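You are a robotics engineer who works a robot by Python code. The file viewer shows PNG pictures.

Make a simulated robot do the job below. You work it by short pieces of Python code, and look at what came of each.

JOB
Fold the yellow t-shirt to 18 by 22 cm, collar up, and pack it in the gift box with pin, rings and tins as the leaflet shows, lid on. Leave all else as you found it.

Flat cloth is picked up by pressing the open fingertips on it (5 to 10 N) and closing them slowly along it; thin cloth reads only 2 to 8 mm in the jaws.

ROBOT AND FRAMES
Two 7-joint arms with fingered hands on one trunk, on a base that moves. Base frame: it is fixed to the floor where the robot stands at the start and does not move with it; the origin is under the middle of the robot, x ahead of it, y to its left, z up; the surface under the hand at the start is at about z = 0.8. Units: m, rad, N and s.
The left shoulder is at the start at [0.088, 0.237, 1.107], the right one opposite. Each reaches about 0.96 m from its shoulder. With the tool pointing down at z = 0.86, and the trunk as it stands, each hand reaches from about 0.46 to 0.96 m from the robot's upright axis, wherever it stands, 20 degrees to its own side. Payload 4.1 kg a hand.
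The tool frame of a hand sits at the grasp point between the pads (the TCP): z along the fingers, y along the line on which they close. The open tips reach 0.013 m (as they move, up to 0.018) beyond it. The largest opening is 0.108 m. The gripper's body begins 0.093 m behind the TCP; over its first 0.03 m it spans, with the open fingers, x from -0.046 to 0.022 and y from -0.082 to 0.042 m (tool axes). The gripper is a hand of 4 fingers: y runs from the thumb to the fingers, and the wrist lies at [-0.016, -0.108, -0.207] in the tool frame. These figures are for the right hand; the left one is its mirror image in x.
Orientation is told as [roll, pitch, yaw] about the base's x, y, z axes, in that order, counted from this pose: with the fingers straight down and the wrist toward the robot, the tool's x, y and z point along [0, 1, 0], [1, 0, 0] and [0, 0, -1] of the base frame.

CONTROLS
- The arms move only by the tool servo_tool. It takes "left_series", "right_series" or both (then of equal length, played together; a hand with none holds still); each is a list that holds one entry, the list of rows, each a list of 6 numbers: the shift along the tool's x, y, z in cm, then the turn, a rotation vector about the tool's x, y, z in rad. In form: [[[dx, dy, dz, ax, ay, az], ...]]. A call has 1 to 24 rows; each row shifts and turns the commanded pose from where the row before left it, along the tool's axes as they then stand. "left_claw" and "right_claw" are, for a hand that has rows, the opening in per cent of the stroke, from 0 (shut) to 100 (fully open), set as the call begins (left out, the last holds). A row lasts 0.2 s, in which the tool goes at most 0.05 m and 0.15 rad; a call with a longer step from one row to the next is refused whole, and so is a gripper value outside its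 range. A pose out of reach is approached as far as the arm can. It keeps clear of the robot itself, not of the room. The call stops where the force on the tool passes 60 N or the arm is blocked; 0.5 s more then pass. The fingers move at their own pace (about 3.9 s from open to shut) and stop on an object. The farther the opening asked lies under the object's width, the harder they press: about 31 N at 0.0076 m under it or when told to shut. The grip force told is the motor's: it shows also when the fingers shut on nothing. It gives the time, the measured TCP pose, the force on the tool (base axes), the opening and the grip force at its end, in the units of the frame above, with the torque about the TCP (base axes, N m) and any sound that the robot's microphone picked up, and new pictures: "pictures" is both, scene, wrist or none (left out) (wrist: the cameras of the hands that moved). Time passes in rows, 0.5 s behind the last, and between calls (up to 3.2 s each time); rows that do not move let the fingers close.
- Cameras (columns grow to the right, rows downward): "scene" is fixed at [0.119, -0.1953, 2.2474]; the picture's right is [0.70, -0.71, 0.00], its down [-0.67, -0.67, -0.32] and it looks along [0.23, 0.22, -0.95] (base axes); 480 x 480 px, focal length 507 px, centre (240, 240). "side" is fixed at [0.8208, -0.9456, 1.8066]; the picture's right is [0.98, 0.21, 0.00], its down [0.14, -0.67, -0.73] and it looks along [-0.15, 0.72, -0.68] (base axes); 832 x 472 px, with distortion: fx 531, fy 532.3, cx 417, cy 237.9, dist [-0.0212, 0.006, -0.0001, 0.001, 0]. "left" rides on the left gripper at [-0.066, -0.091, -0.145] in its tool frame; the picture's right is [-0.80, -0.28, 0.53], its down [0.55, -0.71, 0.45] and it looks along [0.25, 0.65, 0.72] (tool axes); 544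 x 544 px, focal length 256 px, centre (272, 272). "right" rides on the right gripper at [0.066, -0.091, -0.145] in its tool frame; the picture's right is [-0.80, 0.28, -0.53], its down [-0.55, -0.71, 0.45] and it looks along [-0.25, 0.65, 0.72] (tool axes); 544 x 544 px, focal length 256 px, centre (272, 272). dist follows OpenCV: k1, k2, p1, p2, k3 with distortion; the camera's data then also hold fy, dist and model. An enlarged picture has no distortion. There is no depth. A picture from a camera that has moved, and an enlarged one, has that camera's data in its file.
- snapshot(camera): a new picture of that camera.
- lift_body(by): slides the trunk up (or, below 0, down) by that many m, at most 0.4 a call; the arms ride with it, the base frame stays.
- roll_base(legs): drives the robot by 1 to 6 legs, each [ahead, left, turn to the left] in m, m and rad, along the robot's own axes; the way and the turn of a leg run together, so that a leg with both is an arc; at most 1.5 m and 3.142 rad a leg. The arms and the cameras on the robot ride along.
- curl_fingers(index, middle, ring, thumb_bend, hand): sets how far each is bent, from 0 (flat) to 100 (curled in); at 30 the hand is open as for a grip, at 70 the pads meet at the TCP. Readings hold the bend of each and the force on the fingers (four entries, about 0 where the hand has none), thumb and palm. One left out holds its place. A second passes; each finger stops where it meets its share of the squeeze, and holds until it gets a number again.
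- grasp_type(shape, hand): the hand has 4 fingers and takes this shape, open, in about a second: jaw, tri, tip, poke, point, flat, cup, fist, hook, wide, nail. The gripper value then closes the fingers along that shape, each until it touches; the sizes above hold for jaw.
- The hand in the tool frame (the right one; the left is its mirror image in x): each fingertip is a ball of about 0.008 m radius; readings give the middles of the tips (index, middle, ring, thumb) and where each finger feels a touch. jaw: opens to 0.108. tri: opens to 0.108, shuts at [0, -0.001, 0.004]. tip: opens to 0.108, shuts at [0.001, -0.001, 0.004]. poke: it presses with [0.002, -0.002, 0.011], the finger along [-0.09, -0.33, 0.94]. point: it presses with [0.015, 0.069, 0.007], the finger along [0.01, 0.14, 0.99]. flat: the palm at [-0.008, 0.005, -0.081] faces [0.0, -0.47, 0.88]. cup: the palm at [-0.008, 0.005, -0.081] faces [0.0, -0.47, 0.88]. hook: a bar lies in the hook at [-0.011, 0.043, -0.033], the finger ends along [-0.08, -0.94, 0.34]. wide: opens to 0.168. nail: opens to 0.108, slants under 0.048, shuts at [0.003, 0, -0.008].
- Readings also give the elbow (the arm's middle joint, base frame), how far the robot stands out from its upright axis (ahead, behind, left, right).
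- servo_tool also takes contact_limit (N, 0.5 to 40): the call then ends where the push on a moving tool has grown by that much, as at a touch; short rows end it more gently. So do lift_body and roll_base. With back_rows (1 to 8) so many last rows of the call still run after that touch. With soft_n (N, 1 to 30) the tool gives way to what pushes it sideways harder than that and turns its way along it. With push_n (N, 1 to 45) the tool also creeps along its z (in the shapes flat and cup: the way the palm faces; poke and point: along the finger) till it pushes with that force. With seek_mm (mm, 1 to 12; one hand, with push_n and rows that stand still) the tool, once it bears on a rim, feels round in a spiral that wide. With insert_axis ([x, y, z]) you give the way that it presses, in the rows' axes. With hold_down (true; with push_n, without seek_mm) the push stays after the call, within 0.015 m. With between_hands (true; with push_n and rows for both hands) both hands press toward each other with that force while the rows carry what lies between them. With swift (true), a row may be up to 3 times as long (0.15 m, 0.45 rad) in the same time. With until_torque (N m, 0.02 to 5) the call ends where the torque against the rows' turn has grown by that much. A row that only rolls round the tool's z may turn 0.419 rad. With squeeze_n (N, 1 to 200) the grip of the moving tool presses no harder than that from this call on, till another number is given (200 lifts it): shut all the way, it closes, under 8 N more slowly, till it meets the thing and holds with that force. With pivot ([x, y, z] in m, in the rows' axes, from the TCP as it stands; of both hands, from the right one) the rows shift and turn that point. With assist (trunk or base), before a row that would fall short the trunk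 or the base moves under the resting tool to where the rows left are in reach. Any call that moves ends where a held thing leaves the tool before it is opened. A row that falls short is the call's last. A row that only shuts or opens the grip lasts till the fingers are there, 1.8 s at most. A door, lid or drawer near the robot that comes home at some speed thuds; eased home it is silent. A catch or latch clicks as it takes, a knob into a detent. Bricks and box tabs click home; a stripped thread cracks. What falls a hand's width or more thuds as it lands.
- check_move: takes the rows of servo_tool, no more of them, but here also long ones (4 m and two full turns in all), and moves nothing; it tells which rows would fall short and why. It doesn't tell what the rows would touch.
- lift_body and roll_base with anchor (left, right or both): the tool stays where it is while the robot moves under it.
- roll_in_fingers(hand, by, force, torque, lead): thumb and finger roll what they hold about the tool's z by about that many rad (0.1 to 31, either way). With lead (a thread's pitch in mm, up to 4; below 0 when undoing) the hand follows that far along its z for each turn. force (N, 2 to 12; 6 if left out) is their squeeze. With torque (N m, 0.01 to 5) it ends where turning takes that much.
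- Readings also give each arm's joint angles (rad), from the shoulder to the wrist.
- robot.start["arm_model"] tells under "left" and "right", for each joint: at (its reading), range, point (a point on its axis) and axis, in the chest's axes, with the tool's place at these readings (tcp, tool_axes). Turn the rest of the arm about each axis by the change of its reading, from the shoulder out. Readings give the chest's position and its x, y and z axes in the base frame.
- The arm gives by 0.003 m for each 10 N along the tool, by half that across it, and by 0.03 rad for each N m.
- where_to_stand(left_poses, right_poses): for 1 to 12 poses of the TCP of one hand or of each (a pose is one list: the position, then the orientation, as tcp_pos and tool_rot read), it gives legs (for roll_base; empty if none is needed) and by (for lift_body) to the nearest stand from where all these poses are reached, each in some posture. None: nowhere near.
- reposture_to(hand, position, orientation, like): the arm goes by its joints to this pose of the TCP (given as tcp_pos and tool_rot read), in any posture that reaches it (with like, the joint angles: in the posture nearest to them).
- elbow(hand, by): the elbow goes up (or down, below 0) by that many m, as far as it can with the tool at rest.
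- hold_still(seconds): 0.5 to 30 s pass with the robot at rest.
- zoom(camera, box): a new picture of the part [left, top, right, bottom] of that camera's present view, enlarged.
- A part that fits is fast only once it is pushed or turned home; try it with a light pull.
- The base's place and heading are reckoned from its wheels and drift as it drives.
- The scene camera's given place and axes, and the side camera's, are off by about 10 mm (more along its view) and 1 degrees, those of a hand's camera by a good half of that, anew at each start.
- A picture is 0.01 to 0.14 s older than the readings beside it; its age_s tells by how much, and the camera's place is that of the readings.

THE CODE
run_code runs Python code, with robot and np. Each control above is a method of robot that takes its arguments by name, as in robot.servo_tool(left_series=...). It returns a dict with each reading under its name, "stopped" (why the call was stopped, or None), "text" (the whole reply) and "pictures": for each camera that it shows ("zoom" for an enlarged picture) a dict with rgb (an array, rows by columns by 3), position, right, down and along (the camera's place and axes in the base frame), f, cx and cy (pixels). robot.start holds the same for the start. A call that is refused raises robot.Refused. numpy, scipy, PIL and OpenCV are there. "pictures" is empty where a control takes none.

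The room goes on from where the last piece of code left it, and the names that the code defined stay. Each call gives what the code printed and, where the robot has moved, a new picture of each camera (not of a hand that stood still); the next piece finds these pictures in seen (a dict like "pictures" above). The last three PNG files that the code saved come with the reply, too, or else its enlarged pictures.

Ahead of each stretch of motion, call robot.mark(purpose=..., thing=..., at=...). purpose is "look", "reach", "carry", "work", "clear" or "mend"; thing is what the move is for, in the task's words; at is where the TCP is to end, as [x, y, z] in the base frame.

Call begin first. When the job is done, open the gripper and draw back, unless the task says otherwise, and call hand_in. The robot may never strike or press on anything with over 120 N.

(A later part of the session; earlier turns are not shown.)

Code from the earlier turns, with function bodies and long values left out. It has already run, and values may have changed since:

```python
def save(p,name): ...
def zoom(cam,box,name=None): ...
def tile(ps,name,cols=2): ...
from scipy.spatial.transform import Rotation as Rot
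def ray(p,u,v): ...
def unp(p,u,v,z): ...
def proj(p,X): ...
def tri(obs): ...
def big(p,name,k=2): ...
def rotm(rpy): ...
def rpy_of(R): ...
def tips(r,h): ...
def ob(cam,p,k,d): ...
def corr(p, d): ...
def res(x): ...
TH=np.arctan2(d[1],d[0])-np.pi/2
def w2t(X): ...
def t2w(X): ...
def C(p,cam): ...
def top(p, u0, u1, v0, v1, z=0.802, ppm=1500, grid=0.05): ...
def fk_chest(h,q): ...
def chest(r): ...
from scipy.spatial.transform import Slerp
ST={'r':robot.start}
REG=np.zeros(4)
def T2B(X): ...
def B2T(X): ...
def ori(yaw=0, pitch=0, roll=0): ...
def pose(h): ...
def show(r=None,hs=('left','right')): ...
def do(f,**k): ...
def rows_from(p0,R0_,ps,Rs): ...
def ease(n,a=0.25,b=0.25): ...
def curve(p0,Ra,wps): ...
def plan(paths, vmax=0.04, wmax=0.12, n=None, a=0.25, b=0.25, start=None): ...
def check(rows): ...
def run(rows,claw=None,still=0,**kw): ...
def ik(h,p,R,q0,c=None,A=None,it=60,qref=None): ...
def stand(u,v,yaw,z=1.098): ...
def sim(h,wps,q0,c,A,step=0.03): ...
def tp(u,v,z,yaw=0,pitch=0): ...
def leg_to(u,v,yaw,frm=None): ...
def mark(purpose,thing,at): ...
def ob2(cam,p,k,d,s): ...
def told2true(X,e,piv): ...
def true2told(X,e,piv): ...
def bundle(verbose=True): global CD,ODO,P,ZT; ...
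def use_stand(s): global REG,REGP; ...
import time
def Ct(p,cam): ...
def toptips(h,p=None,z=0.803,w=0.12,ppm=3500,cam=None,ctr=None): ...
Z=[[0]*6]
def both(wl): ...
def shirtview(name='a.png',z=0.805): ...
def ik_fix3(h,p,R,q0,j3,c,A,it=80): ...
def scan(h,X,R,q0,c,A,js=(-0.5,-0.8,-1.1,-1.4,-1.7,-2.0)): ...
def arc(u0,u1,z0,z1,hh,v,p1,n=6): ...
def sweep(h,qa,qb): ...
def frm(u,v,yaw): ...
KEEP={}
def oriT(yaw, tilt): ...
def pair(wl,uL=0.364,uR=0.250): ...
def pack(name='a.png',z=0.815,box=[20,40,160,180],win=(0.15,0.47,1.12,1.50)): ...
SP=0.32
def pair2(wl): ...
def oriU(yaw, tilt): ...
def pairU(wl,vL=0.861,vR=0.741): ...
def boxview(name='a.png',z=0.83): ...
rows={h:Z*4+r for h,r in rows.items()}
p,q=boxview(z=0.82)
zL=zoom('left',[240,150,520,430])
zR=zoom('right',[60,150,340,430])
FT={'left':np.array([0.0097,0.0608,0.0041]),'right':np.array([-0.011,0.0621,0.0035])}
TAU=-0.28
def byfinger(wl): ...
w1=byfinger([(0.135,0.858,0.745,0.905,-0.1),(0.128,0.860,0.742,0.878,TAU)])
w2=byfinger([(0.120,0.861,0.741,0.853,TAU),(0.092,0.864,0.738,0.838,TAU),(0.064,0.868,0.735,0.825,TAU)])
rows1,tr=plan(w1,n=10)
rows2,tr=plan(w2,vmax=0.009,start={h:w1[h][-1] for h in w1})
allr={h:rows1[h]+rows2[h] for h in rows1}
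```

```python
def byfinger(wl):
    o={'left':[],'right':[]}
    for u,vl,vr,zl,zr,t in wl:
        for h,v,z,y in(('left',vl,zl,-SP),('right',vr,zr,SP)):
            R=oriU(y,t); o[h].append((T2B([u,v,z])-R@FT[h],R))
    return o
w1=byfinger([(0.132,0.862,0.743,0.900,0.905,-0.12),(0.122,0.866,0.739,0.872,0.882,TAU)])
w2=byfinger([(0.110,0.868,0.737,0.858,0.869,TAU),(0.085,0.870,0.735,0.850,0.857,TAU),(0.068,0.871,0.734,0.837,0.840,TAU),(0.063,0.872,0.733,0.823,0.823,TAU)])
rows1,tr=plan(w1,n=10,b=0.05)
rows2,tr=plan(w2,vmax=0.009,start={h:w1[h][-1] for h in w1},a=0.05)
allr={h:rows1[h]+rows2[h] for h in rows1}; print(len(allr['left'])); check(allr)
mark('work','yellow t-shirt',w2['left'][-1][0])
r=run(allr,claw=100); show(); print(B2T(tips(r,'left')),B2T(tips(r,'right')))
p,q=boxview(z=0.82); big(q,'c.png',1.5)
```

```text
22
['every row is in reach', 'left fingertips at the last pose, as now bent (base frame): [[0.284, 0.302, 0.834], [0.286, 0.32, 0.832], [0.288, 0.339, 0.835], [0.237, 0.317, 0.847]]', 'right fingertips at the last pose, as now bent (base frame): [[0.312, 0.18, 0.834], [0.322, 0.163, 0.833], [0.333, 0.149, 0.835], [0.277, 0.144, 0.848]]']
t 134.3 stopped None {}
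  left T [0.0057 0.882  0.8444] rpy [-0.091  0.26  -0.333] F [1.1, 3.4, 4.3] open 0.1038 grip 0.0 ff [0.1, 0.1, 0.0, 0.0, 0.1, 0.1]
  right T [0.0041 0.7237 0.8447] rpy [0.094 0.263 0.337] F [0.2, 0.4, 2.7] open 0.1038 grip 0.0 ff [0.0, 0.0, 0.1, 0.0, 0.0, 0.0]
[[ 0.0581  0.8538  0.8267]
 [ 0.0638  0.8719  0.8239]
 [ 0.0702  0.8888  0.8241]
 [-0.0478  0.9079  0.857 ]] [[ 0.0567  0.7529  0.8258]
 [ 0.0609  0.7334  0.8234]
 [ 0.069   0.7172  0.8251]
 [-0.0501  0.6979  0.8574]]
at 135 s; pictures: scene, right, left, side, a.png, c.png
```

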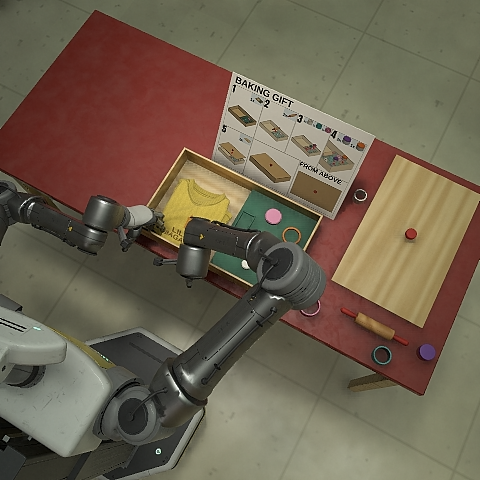

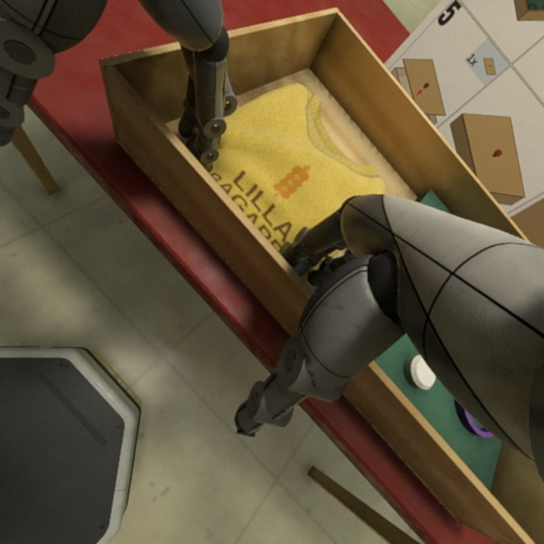

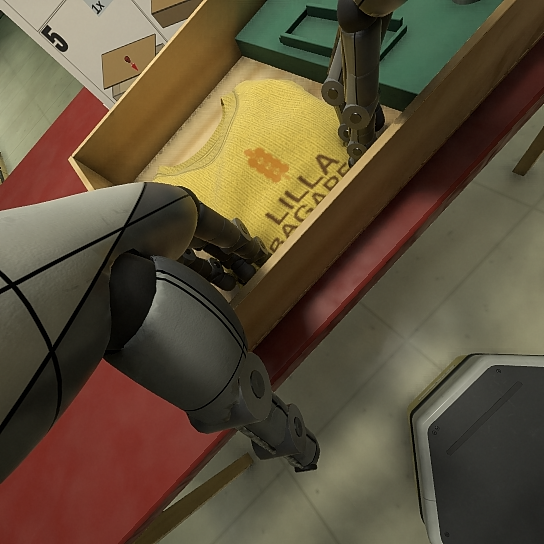

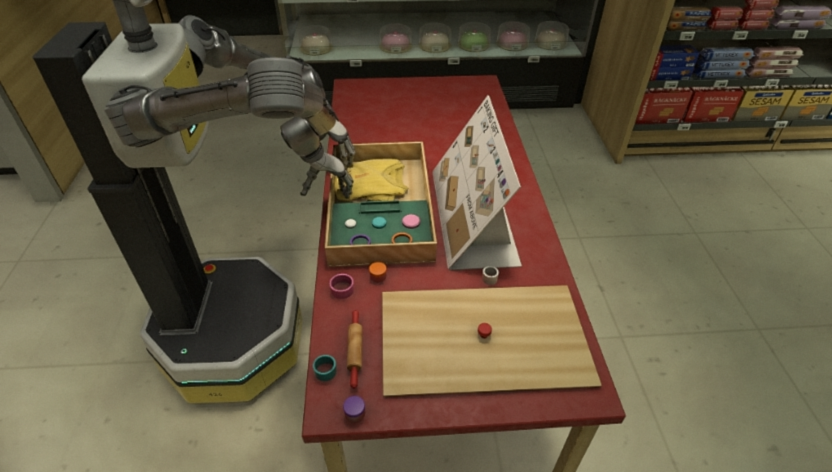

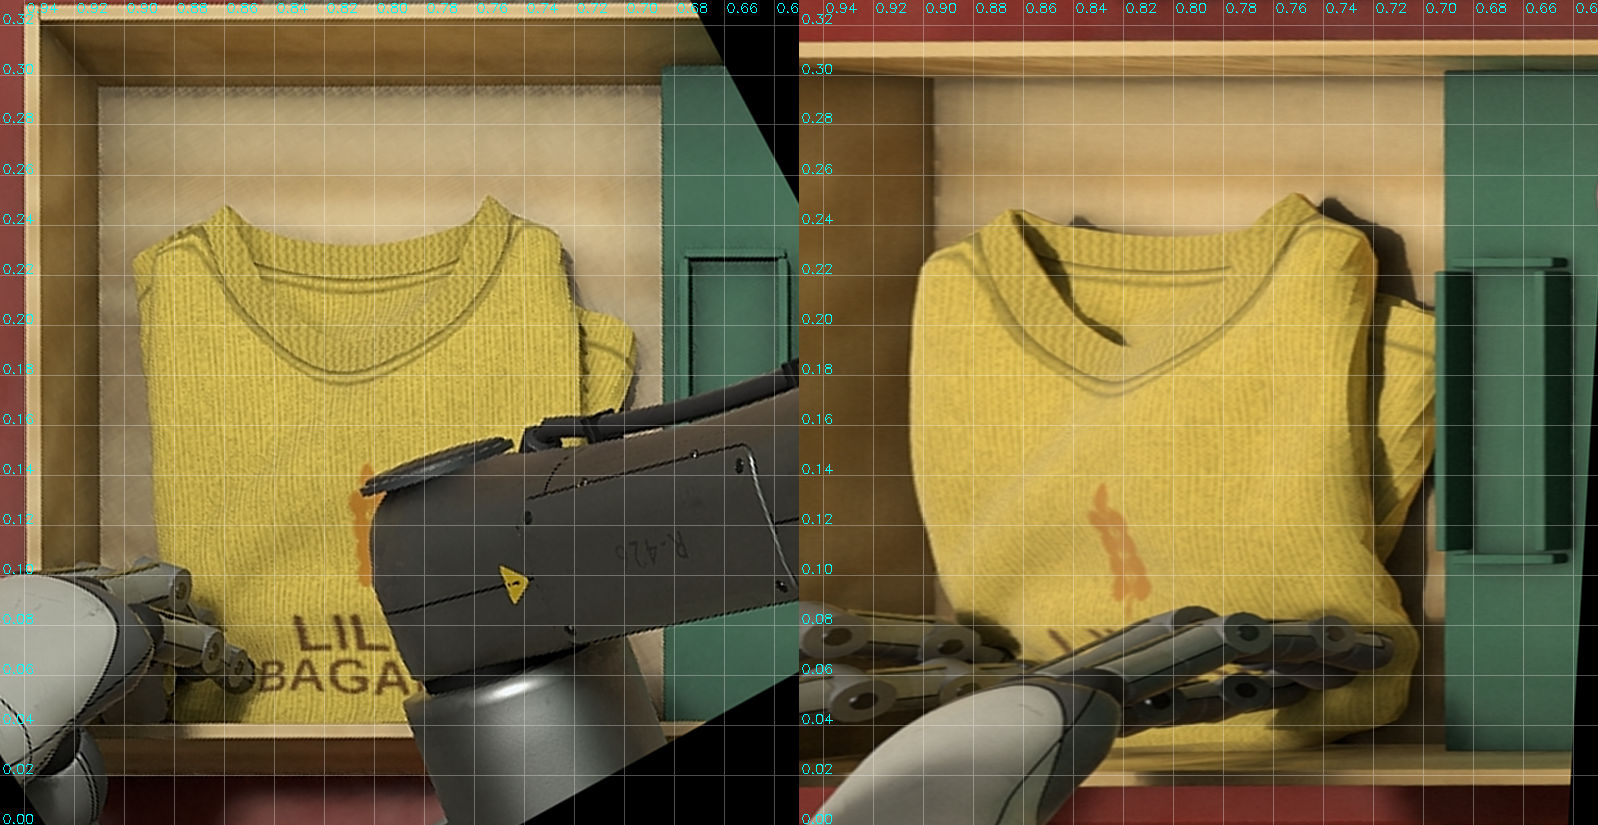

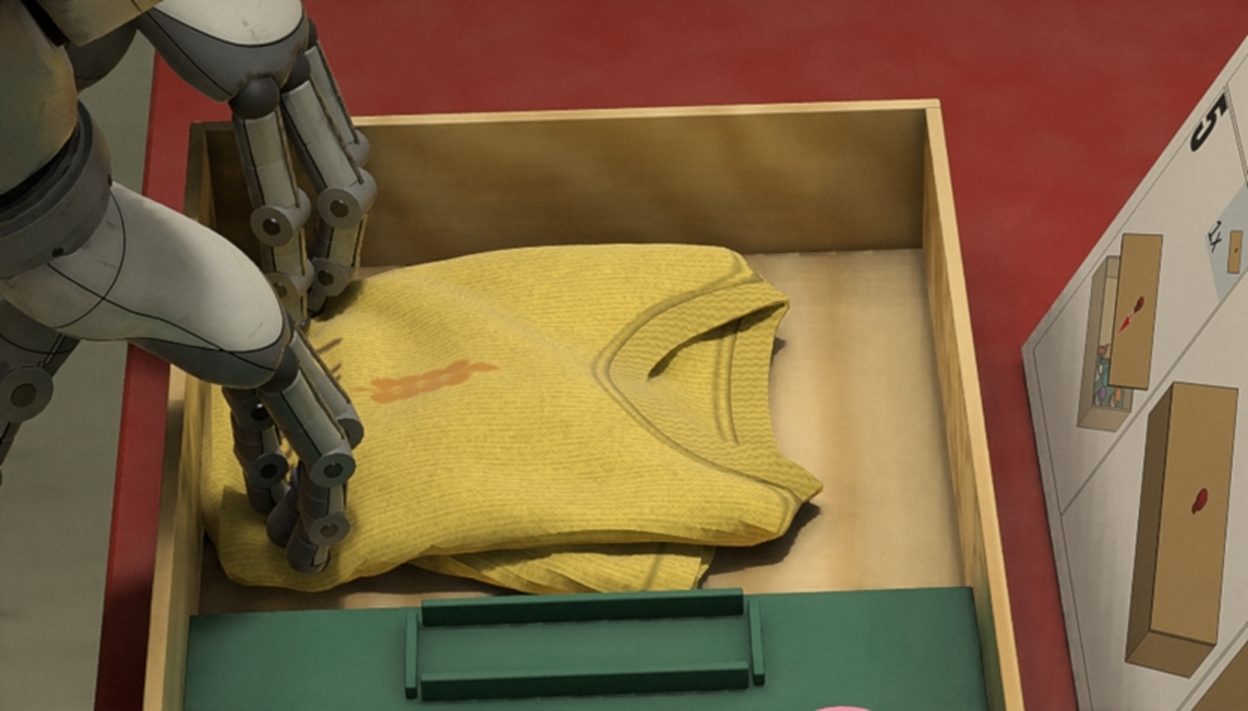

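```python
w=byfinger([(0.064,0.871,0.742,0.8185,0.8185,TAU)])
rows,_=plan(w,n=4)
r=run(rows,still=2); show()
mark('clear','yellow t-shirt',T2B([0.03,0.88,0.93]))
w=byfinger([(0.065,0.871,0.742,0.85,0.85,TAU),(0.10,0.885,0.735,0.905,0.905,-0.2)])
rows,_=plan(w,vmax=0.018,a=0.4)
r=run(rows); show()
p,q=boxview(z=0.82); big(q,'c.png',1.5)
```

```text
t 136.3 stopped None {}
  left T [0.0071 0.881  0.8416] rpy [-0.089  0.258 -0.33 ] F [0.5, 5.1, 9.0] open 0.1034 grip 0.2 ff [0.0, 0.0, 0.1, 0.1, 0.0, 0.0]
  right T [0.0052 0.7334 0.8402] rpy [0.089 0.264 0.333] F [0.8, -3.2, 6.3] open 0.1045 grip 0.1 ff [0.0, 0.0, 0.0, 0.0, 0.0, 0.0]
t 138.2 stopped None {}
  left T [0.0418 0.8945 0.9179] rpy [-0.065  0.202 -0.327] F [0.7, 1.3, -0.8] open 0.1053 grip 0.0 ff [0.1, 0.0, 0.1, 0.0, 0.1, 0.0]
  right T [0.0404 0.7255 0.9189] rpy [0.065 0.194 0.328] F [-0.8, -0.4, -0.1] open 0.1046 grip 0.0 ff [0.1, 0.0, 0.0, 0.0, 0.0, 0.0]
at 138 s; pictures: scene, right, left, side, a.png, c.png
```

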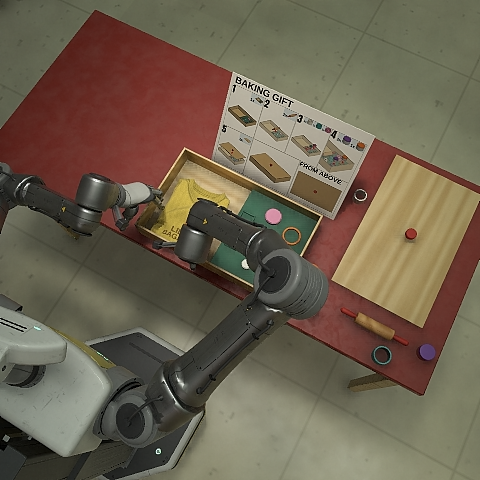

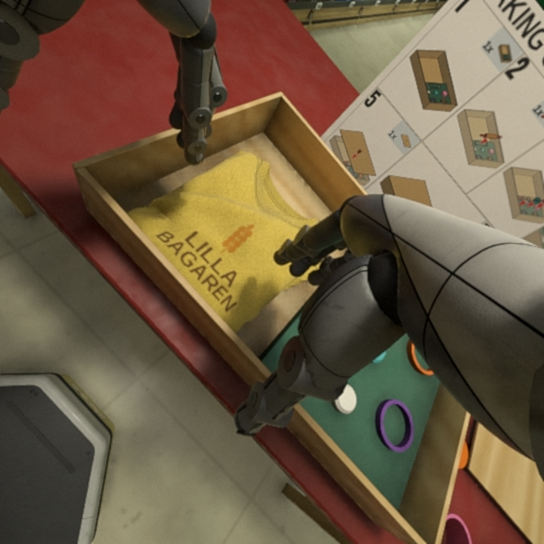

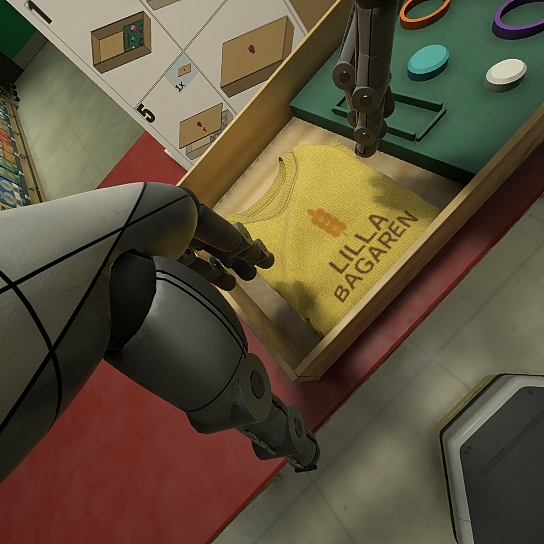

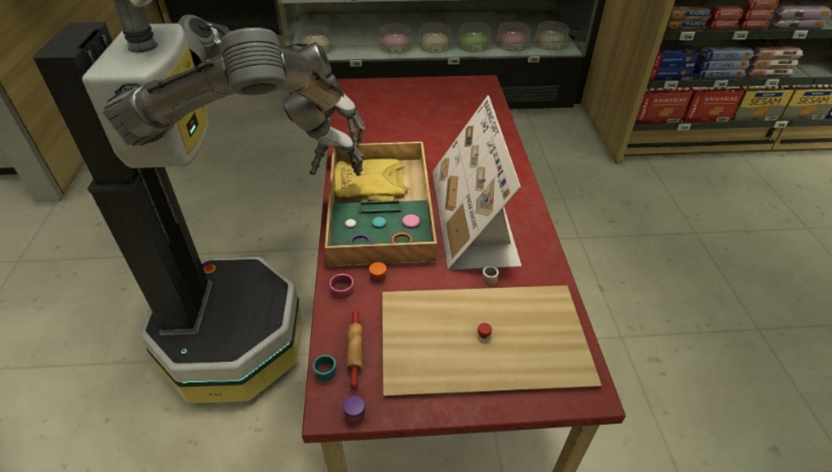

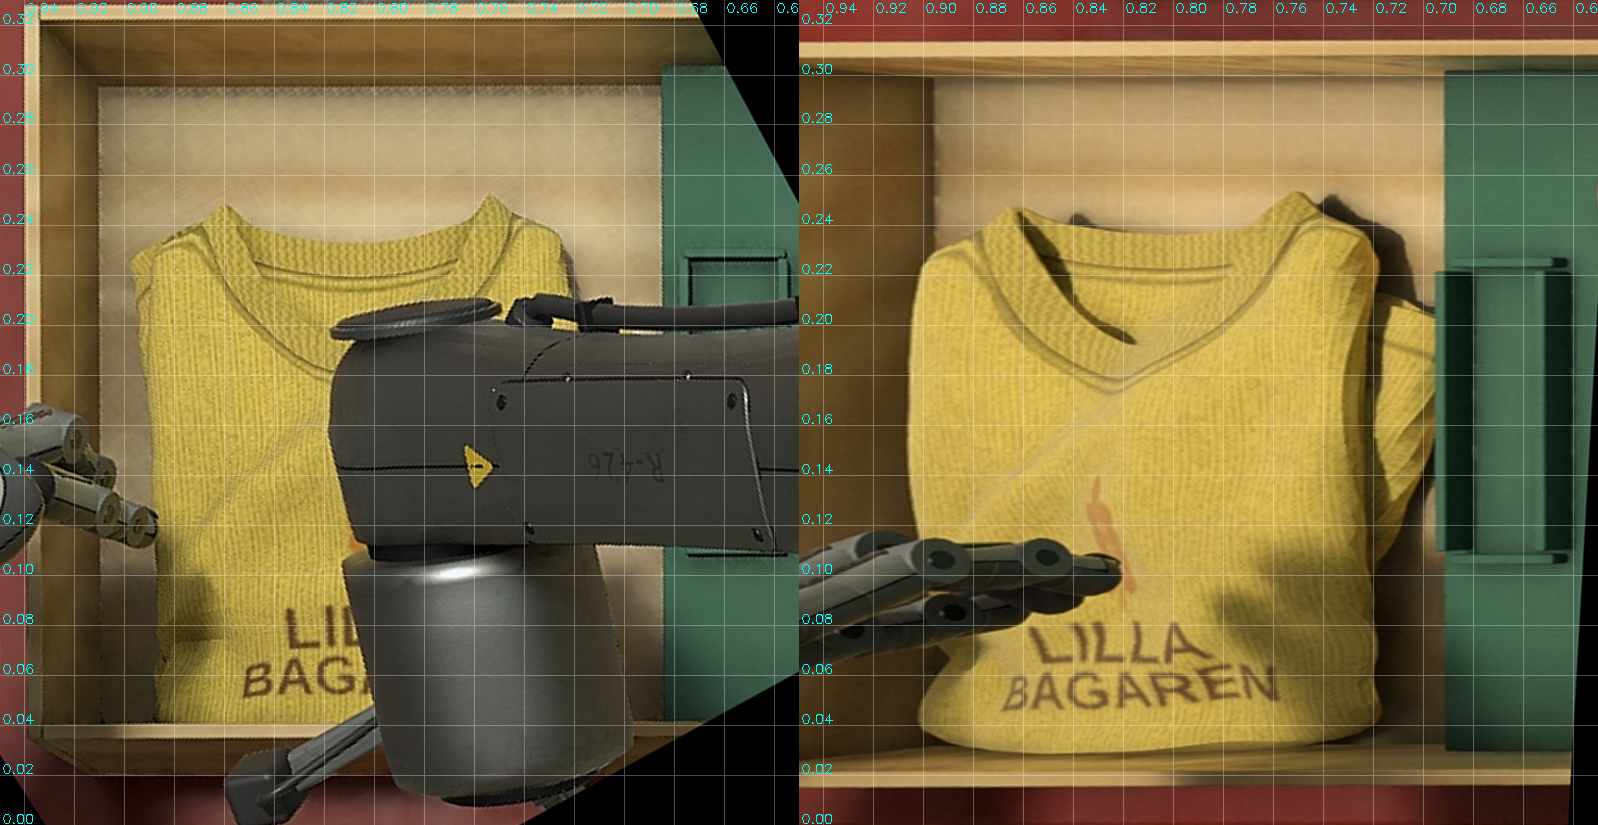

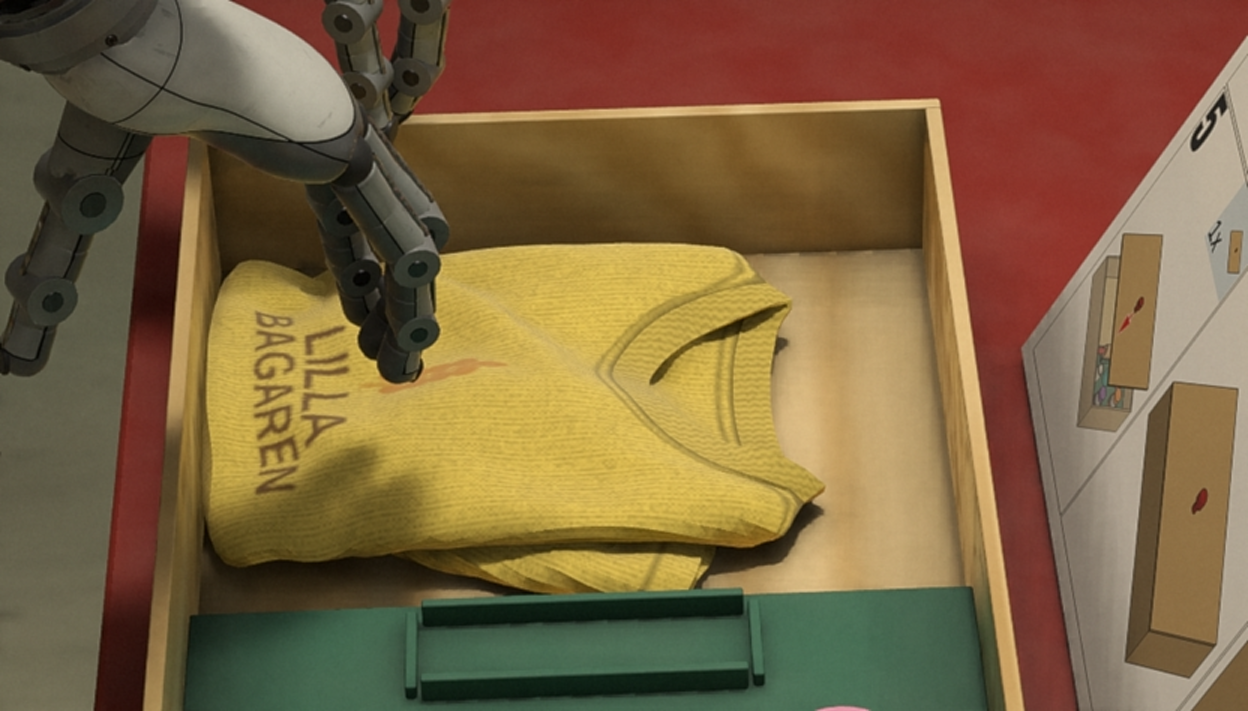

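```python
def ik6(h,p,R,q0,j3,c,A): return ik_fix3(h,p,R,q0,j3,c,A,it=25)
TASK={'pinP':([0.10,0.19,0.82],0),'pinS-':([0.167,0.654,0.84],-np.pi/2),'pinS+':([0.167,0.654,0.84],np.pi/2),'whP':([0.439,0.39,0.82],0.15),'whS':([0.084,0.587,0.845],0),
'teP':([0.038,0.144,0.82],0),'teS':([0.163,0.587,0.845],0),'piP':([0.066,0.376,0.82],0),'piS':([0.251,0.587,0.845],-1.0),'piS+':([0.251,0.587,0.845],1.0),'puP':([0.103,0.041,0.82],0),'puS':([0.11,0.511,0.845],0),'orP':([0.156,0.414,0.82],0),'orS':([0.222,0.511,0.845],0),'lidP':([0.395,0.211,0.83],-0.9),'lidS':([0.166,0.689,0.90],0.67)}
def margin(st,X,y,j3=-1.8,zc=1.16):
    c,A=stand(*st,zc); q=np.array(ST['r']['right_joint angles']); 
    t,Rt,_,_=fk_chest('right',q); U,_,Vt=np.linalg.svd(Rt); p0,Ra=c+A@t,A@U@Vt
    X=T2B(X); R=ori(y); sl=Slerp([0,1],Rot.from_matrix([Ra,R]))
    for s in(0.2,0.4,0.6,0.8,1): q,e,m,pts=ik6('right',p0+(X-p0)*s,sl(s).as_matrix(),q,j3,c,A)
    return (m if e<1e-3 else -9),q
t0=time.time()
for st in[(-0.40,0.55,0),(-0.40,0.45,0.3),(-0.40,0.62,0.0),(-0.38,0.55,0.3)]:
    print(st,' '.join('%s:%.2f'%(n,margin(st,*v)[0]) for n,v in TASK.items()))
print(time.time()-t0)
```

```text
(-0.4, 0.55, 0) pinP:0.38 pinS-:0.24 pinS+:-1.01 whP:0.20 whS:0.55 teP:0.28 teS:0.71 piP:0.19 piS:0.49 piS+:-0.25 puP:0.46 puS:0.46 orP:0.49 orS:0.70 lidP:0.77 lidS:0.77
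(-0.4, 0.45, 0.3) pinP:0.10 pinS-:0.19 pinS+:-0.67 whP:0.74 whS:0.57 teP:-0.03 teS:0.73 piP:0.08 piS:0.41 piS+:0.27 puP:0.31 puS:0.43 orP:0.38 orS:0.69 lidP:0.77 lidS:0.77
(-0.4, 0.62, 0.0) pinP:0.51 pinS-:0.28 pinS+:-1.10 whP:0.02 whS:0.40 teP:0.46 teS:0.63 piP:0.18 piS:0.51 piS+:-0.40 puP:-0.48 puS:0.36 orP:0.46 orS:0.66 lidP:0.77 lidS:0.77
(-0.38, 0.55, 0.3) pinP:0.18 pinS-:0.27 pinS+:-0.66 whP:0.67 whS:0.27 teP:-0.05 teS:0.45 piP:-0.07 piS:0.41 piS+:0.24 puP:0.46 puS:0.17 orP:0.21 orS:0.49 lidP:0.77 lidS:0.59
0.24968767166137695
at 138 s; pictures: none, as the robot has not moved
```

```python
mark('reach','rolling pin',T2B([0.10,0.19,0.93]))
rows,tr=plan({'left':[(T2B([0.04,1.02,0.98]),ori(-0.4,-0.1)),(T2B([0.05,1.28,1.02]),ori(-0.45,0))],'right':[(T2B([0.047,0.62,0.94]),ori(0.2,-0.1)),(T2B([0.053,0.437,0.935]),ori(0,0))]},vmax=0.04)
check(rows)
r=run(rows,claw={'right':62}); show()
x,y,h=r['robot x, y, heading']; print(B2T([x,y,0]),h-TH-REG[3])
r=do(robot.roll_base,legs=[leg_to(-0.41,0.55,0.0)]); show()
x,y,h=r['robot x, y, heading']; print(B2T([x,y,0]),h-TH-REG[3]); print(r['right_joint angles'])
```

```text
['every row is in reach', 'left fingertips at the last pose, as now bent (base frame): [[0.268, 0.69, 1.016], [0.273, 0.707, 1.016], [0.277, 0.725, 1.019], [0.152, 0.73, 1.018]]', 'right fingertips at the last pose, as now bent (base frame): [[0.471, -0.085, 0.931], [0.475, -0.103, 0.931], [0.479, -0.12, 0.934], [0.355, -0.129, 0.933]]']
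t 141.1 stopped None {}
  left T [0.0496 1.2803 1.0196] rpy [ 0.    0.   -0.45] F [1.0, 1.7, 2.9] open 0.1053 grip 0.0 ff [0.0, 0.0, 0.0, 0.0, 0.1, 0.0]
  right T [0.0512 0.4371 0.9351] rpy [ 0.  0. -0.] F [-0.9, 1.4, 1.1] open 0.0677 grip 0.0 ff [0.0, 0.0, 0.1, 0.0, 0.0, 0.0]
[-0.4551  0.8015  0.    ] -0.009075135853403478
t 143.4 stopped None {}
  left T [0.0907 1.0312 1.0199] rpy [ 0.     0.002 -0.442] F [2.0, 1.8, 1.9] open 0.1053 grip 0.1 ff [0.0, 0.0, 0.0, 0.0, 0.1, 0.1]
  right T [0.1001 0.1888 0.9345] rpy [0.   0.   0.01] F [0.3, 0.4, 1.1] open 0.0677 grip 0.1 ff [0.0, 0.0, 0.0, 0.1, 0.0, 0.0]
[-0.4107  0.5468  0.    ] -0.0010751358534034985
[1.929, 1.646, -2.162, 2.159, -2.058, 0.705, -2.023]
at 143 s; pictures: scene, right, left, side
```

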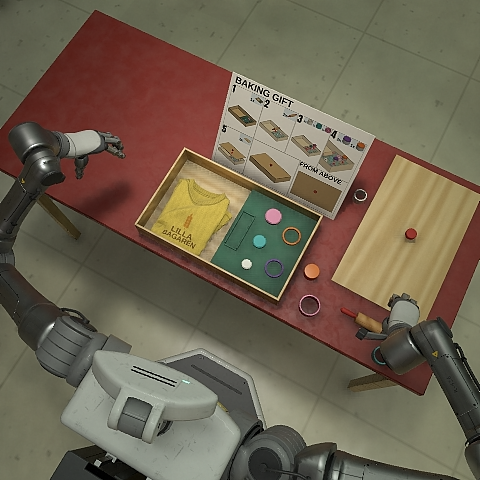

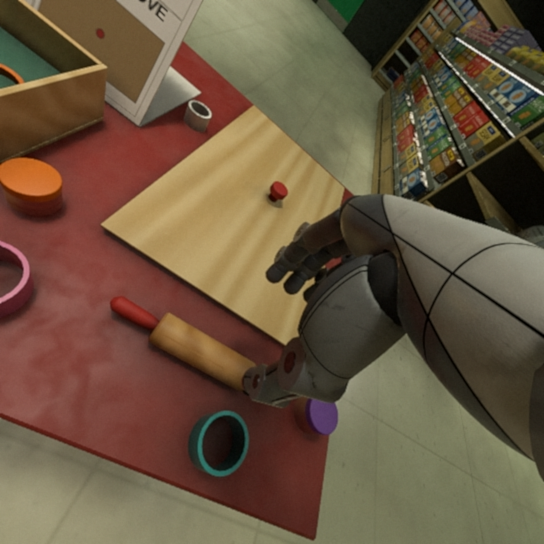

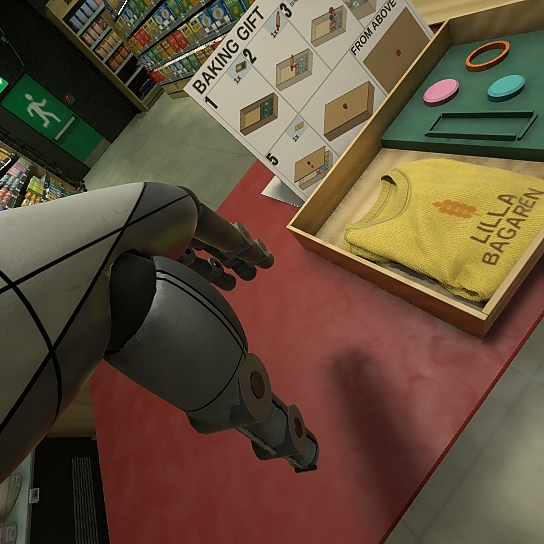

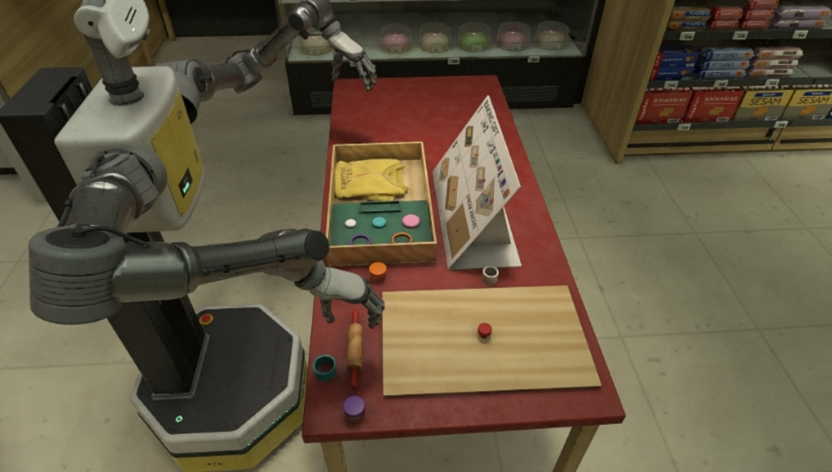

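```python
zr7=zoom('right',[0,40,300,340]); big(zr7,'a.png',2.2)
zr8=zoom('right',[90,280,354,544]); big(zr8,'b.png',2.2)
zl7=zoom('left',[264,20,544,345]); big(zl7,'c.png',2.2)
S4=dict(seen)
```

```text
at 143 s; pictures: a.png, b.png, c.png
```

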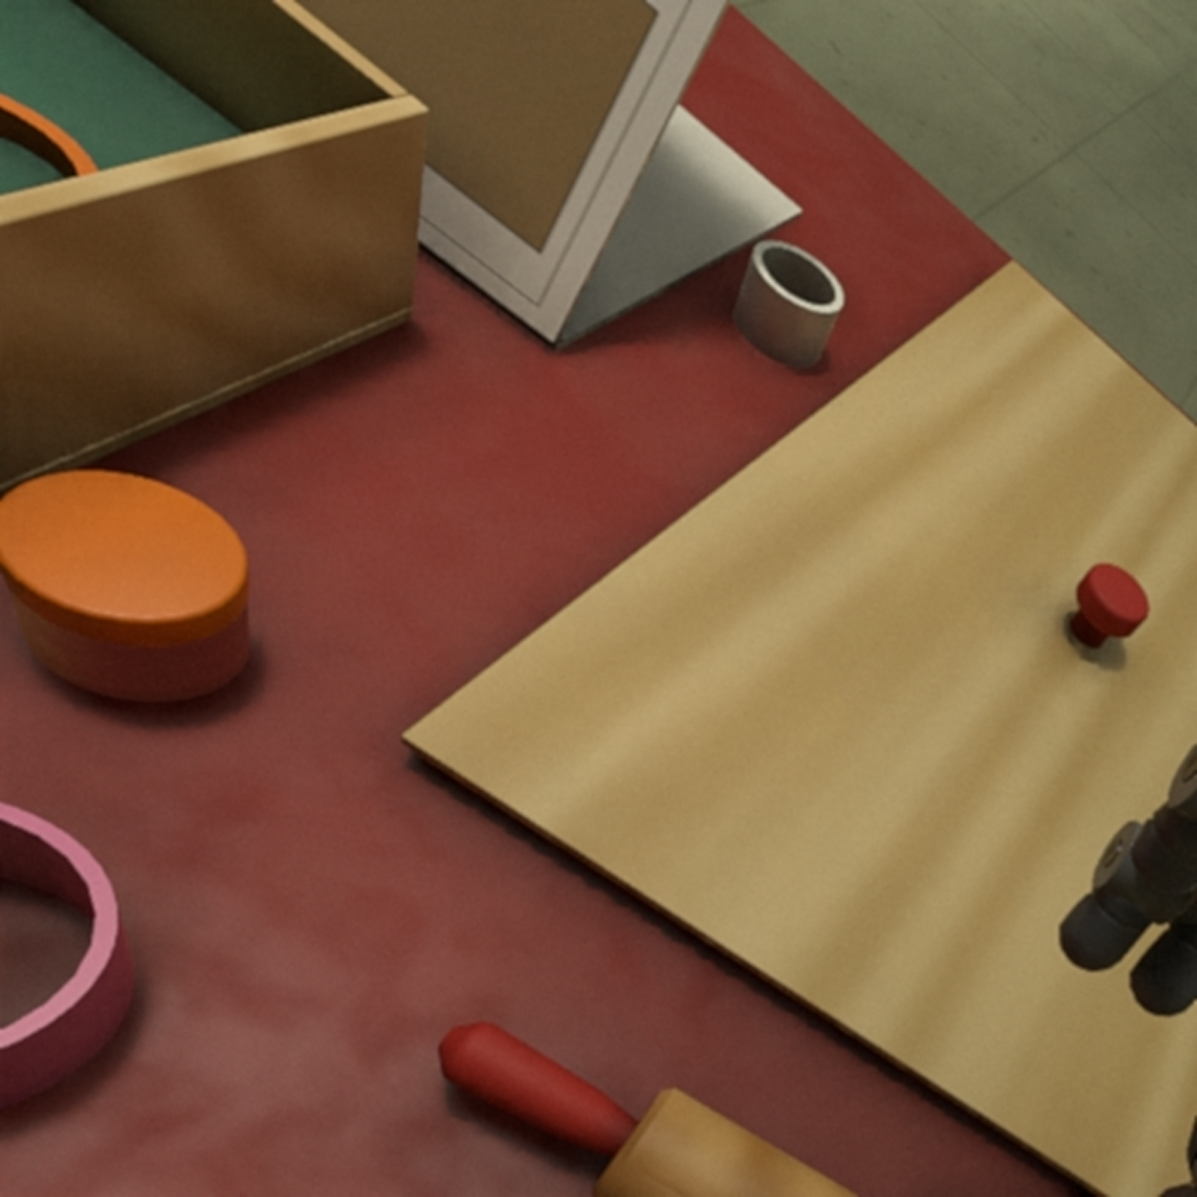

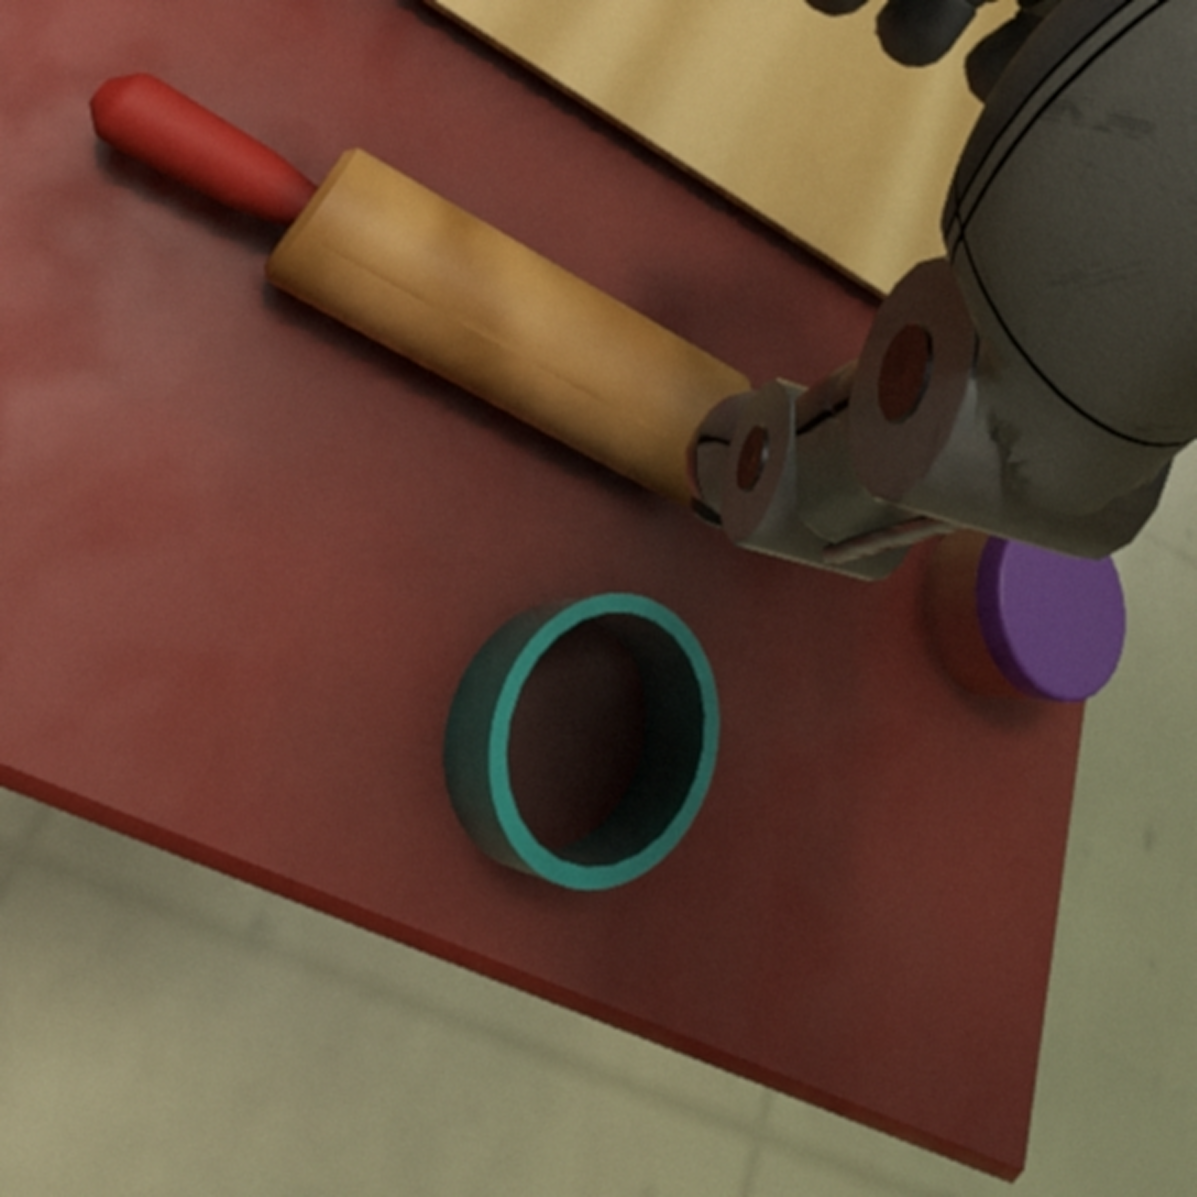

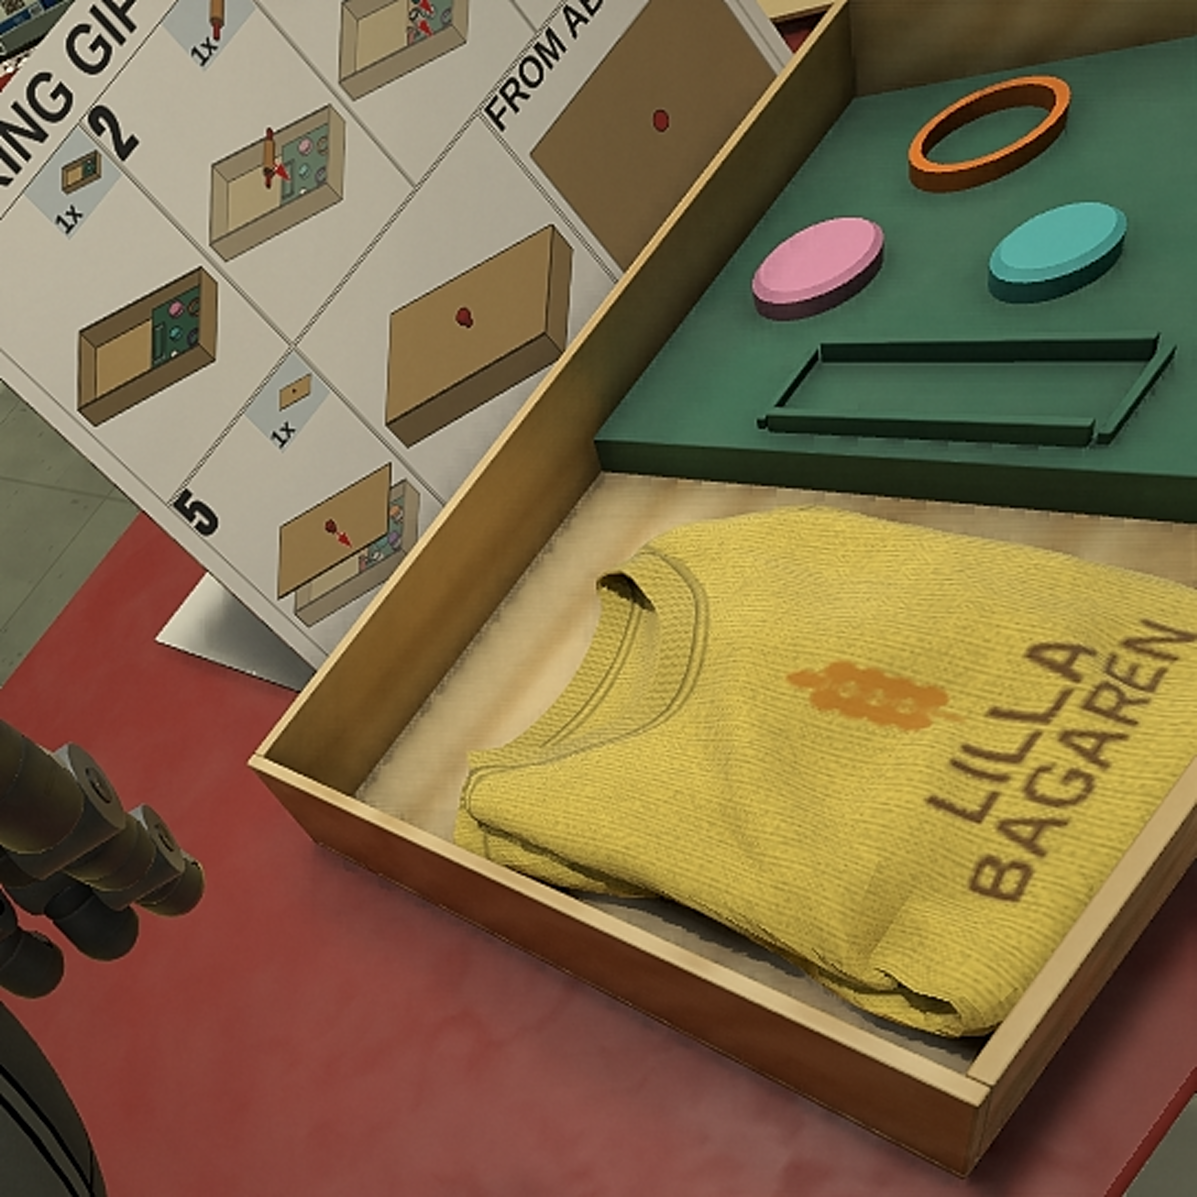

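```python
big(KEEP['scene_tray'],'a.png',2.5); big(KEEP['side_tray'],'b.png',1.7); big(KEEP['side_pin'],'c.png',1.7)
```

```text
at 143 s; pictures: a.png, b.png, c.png
```

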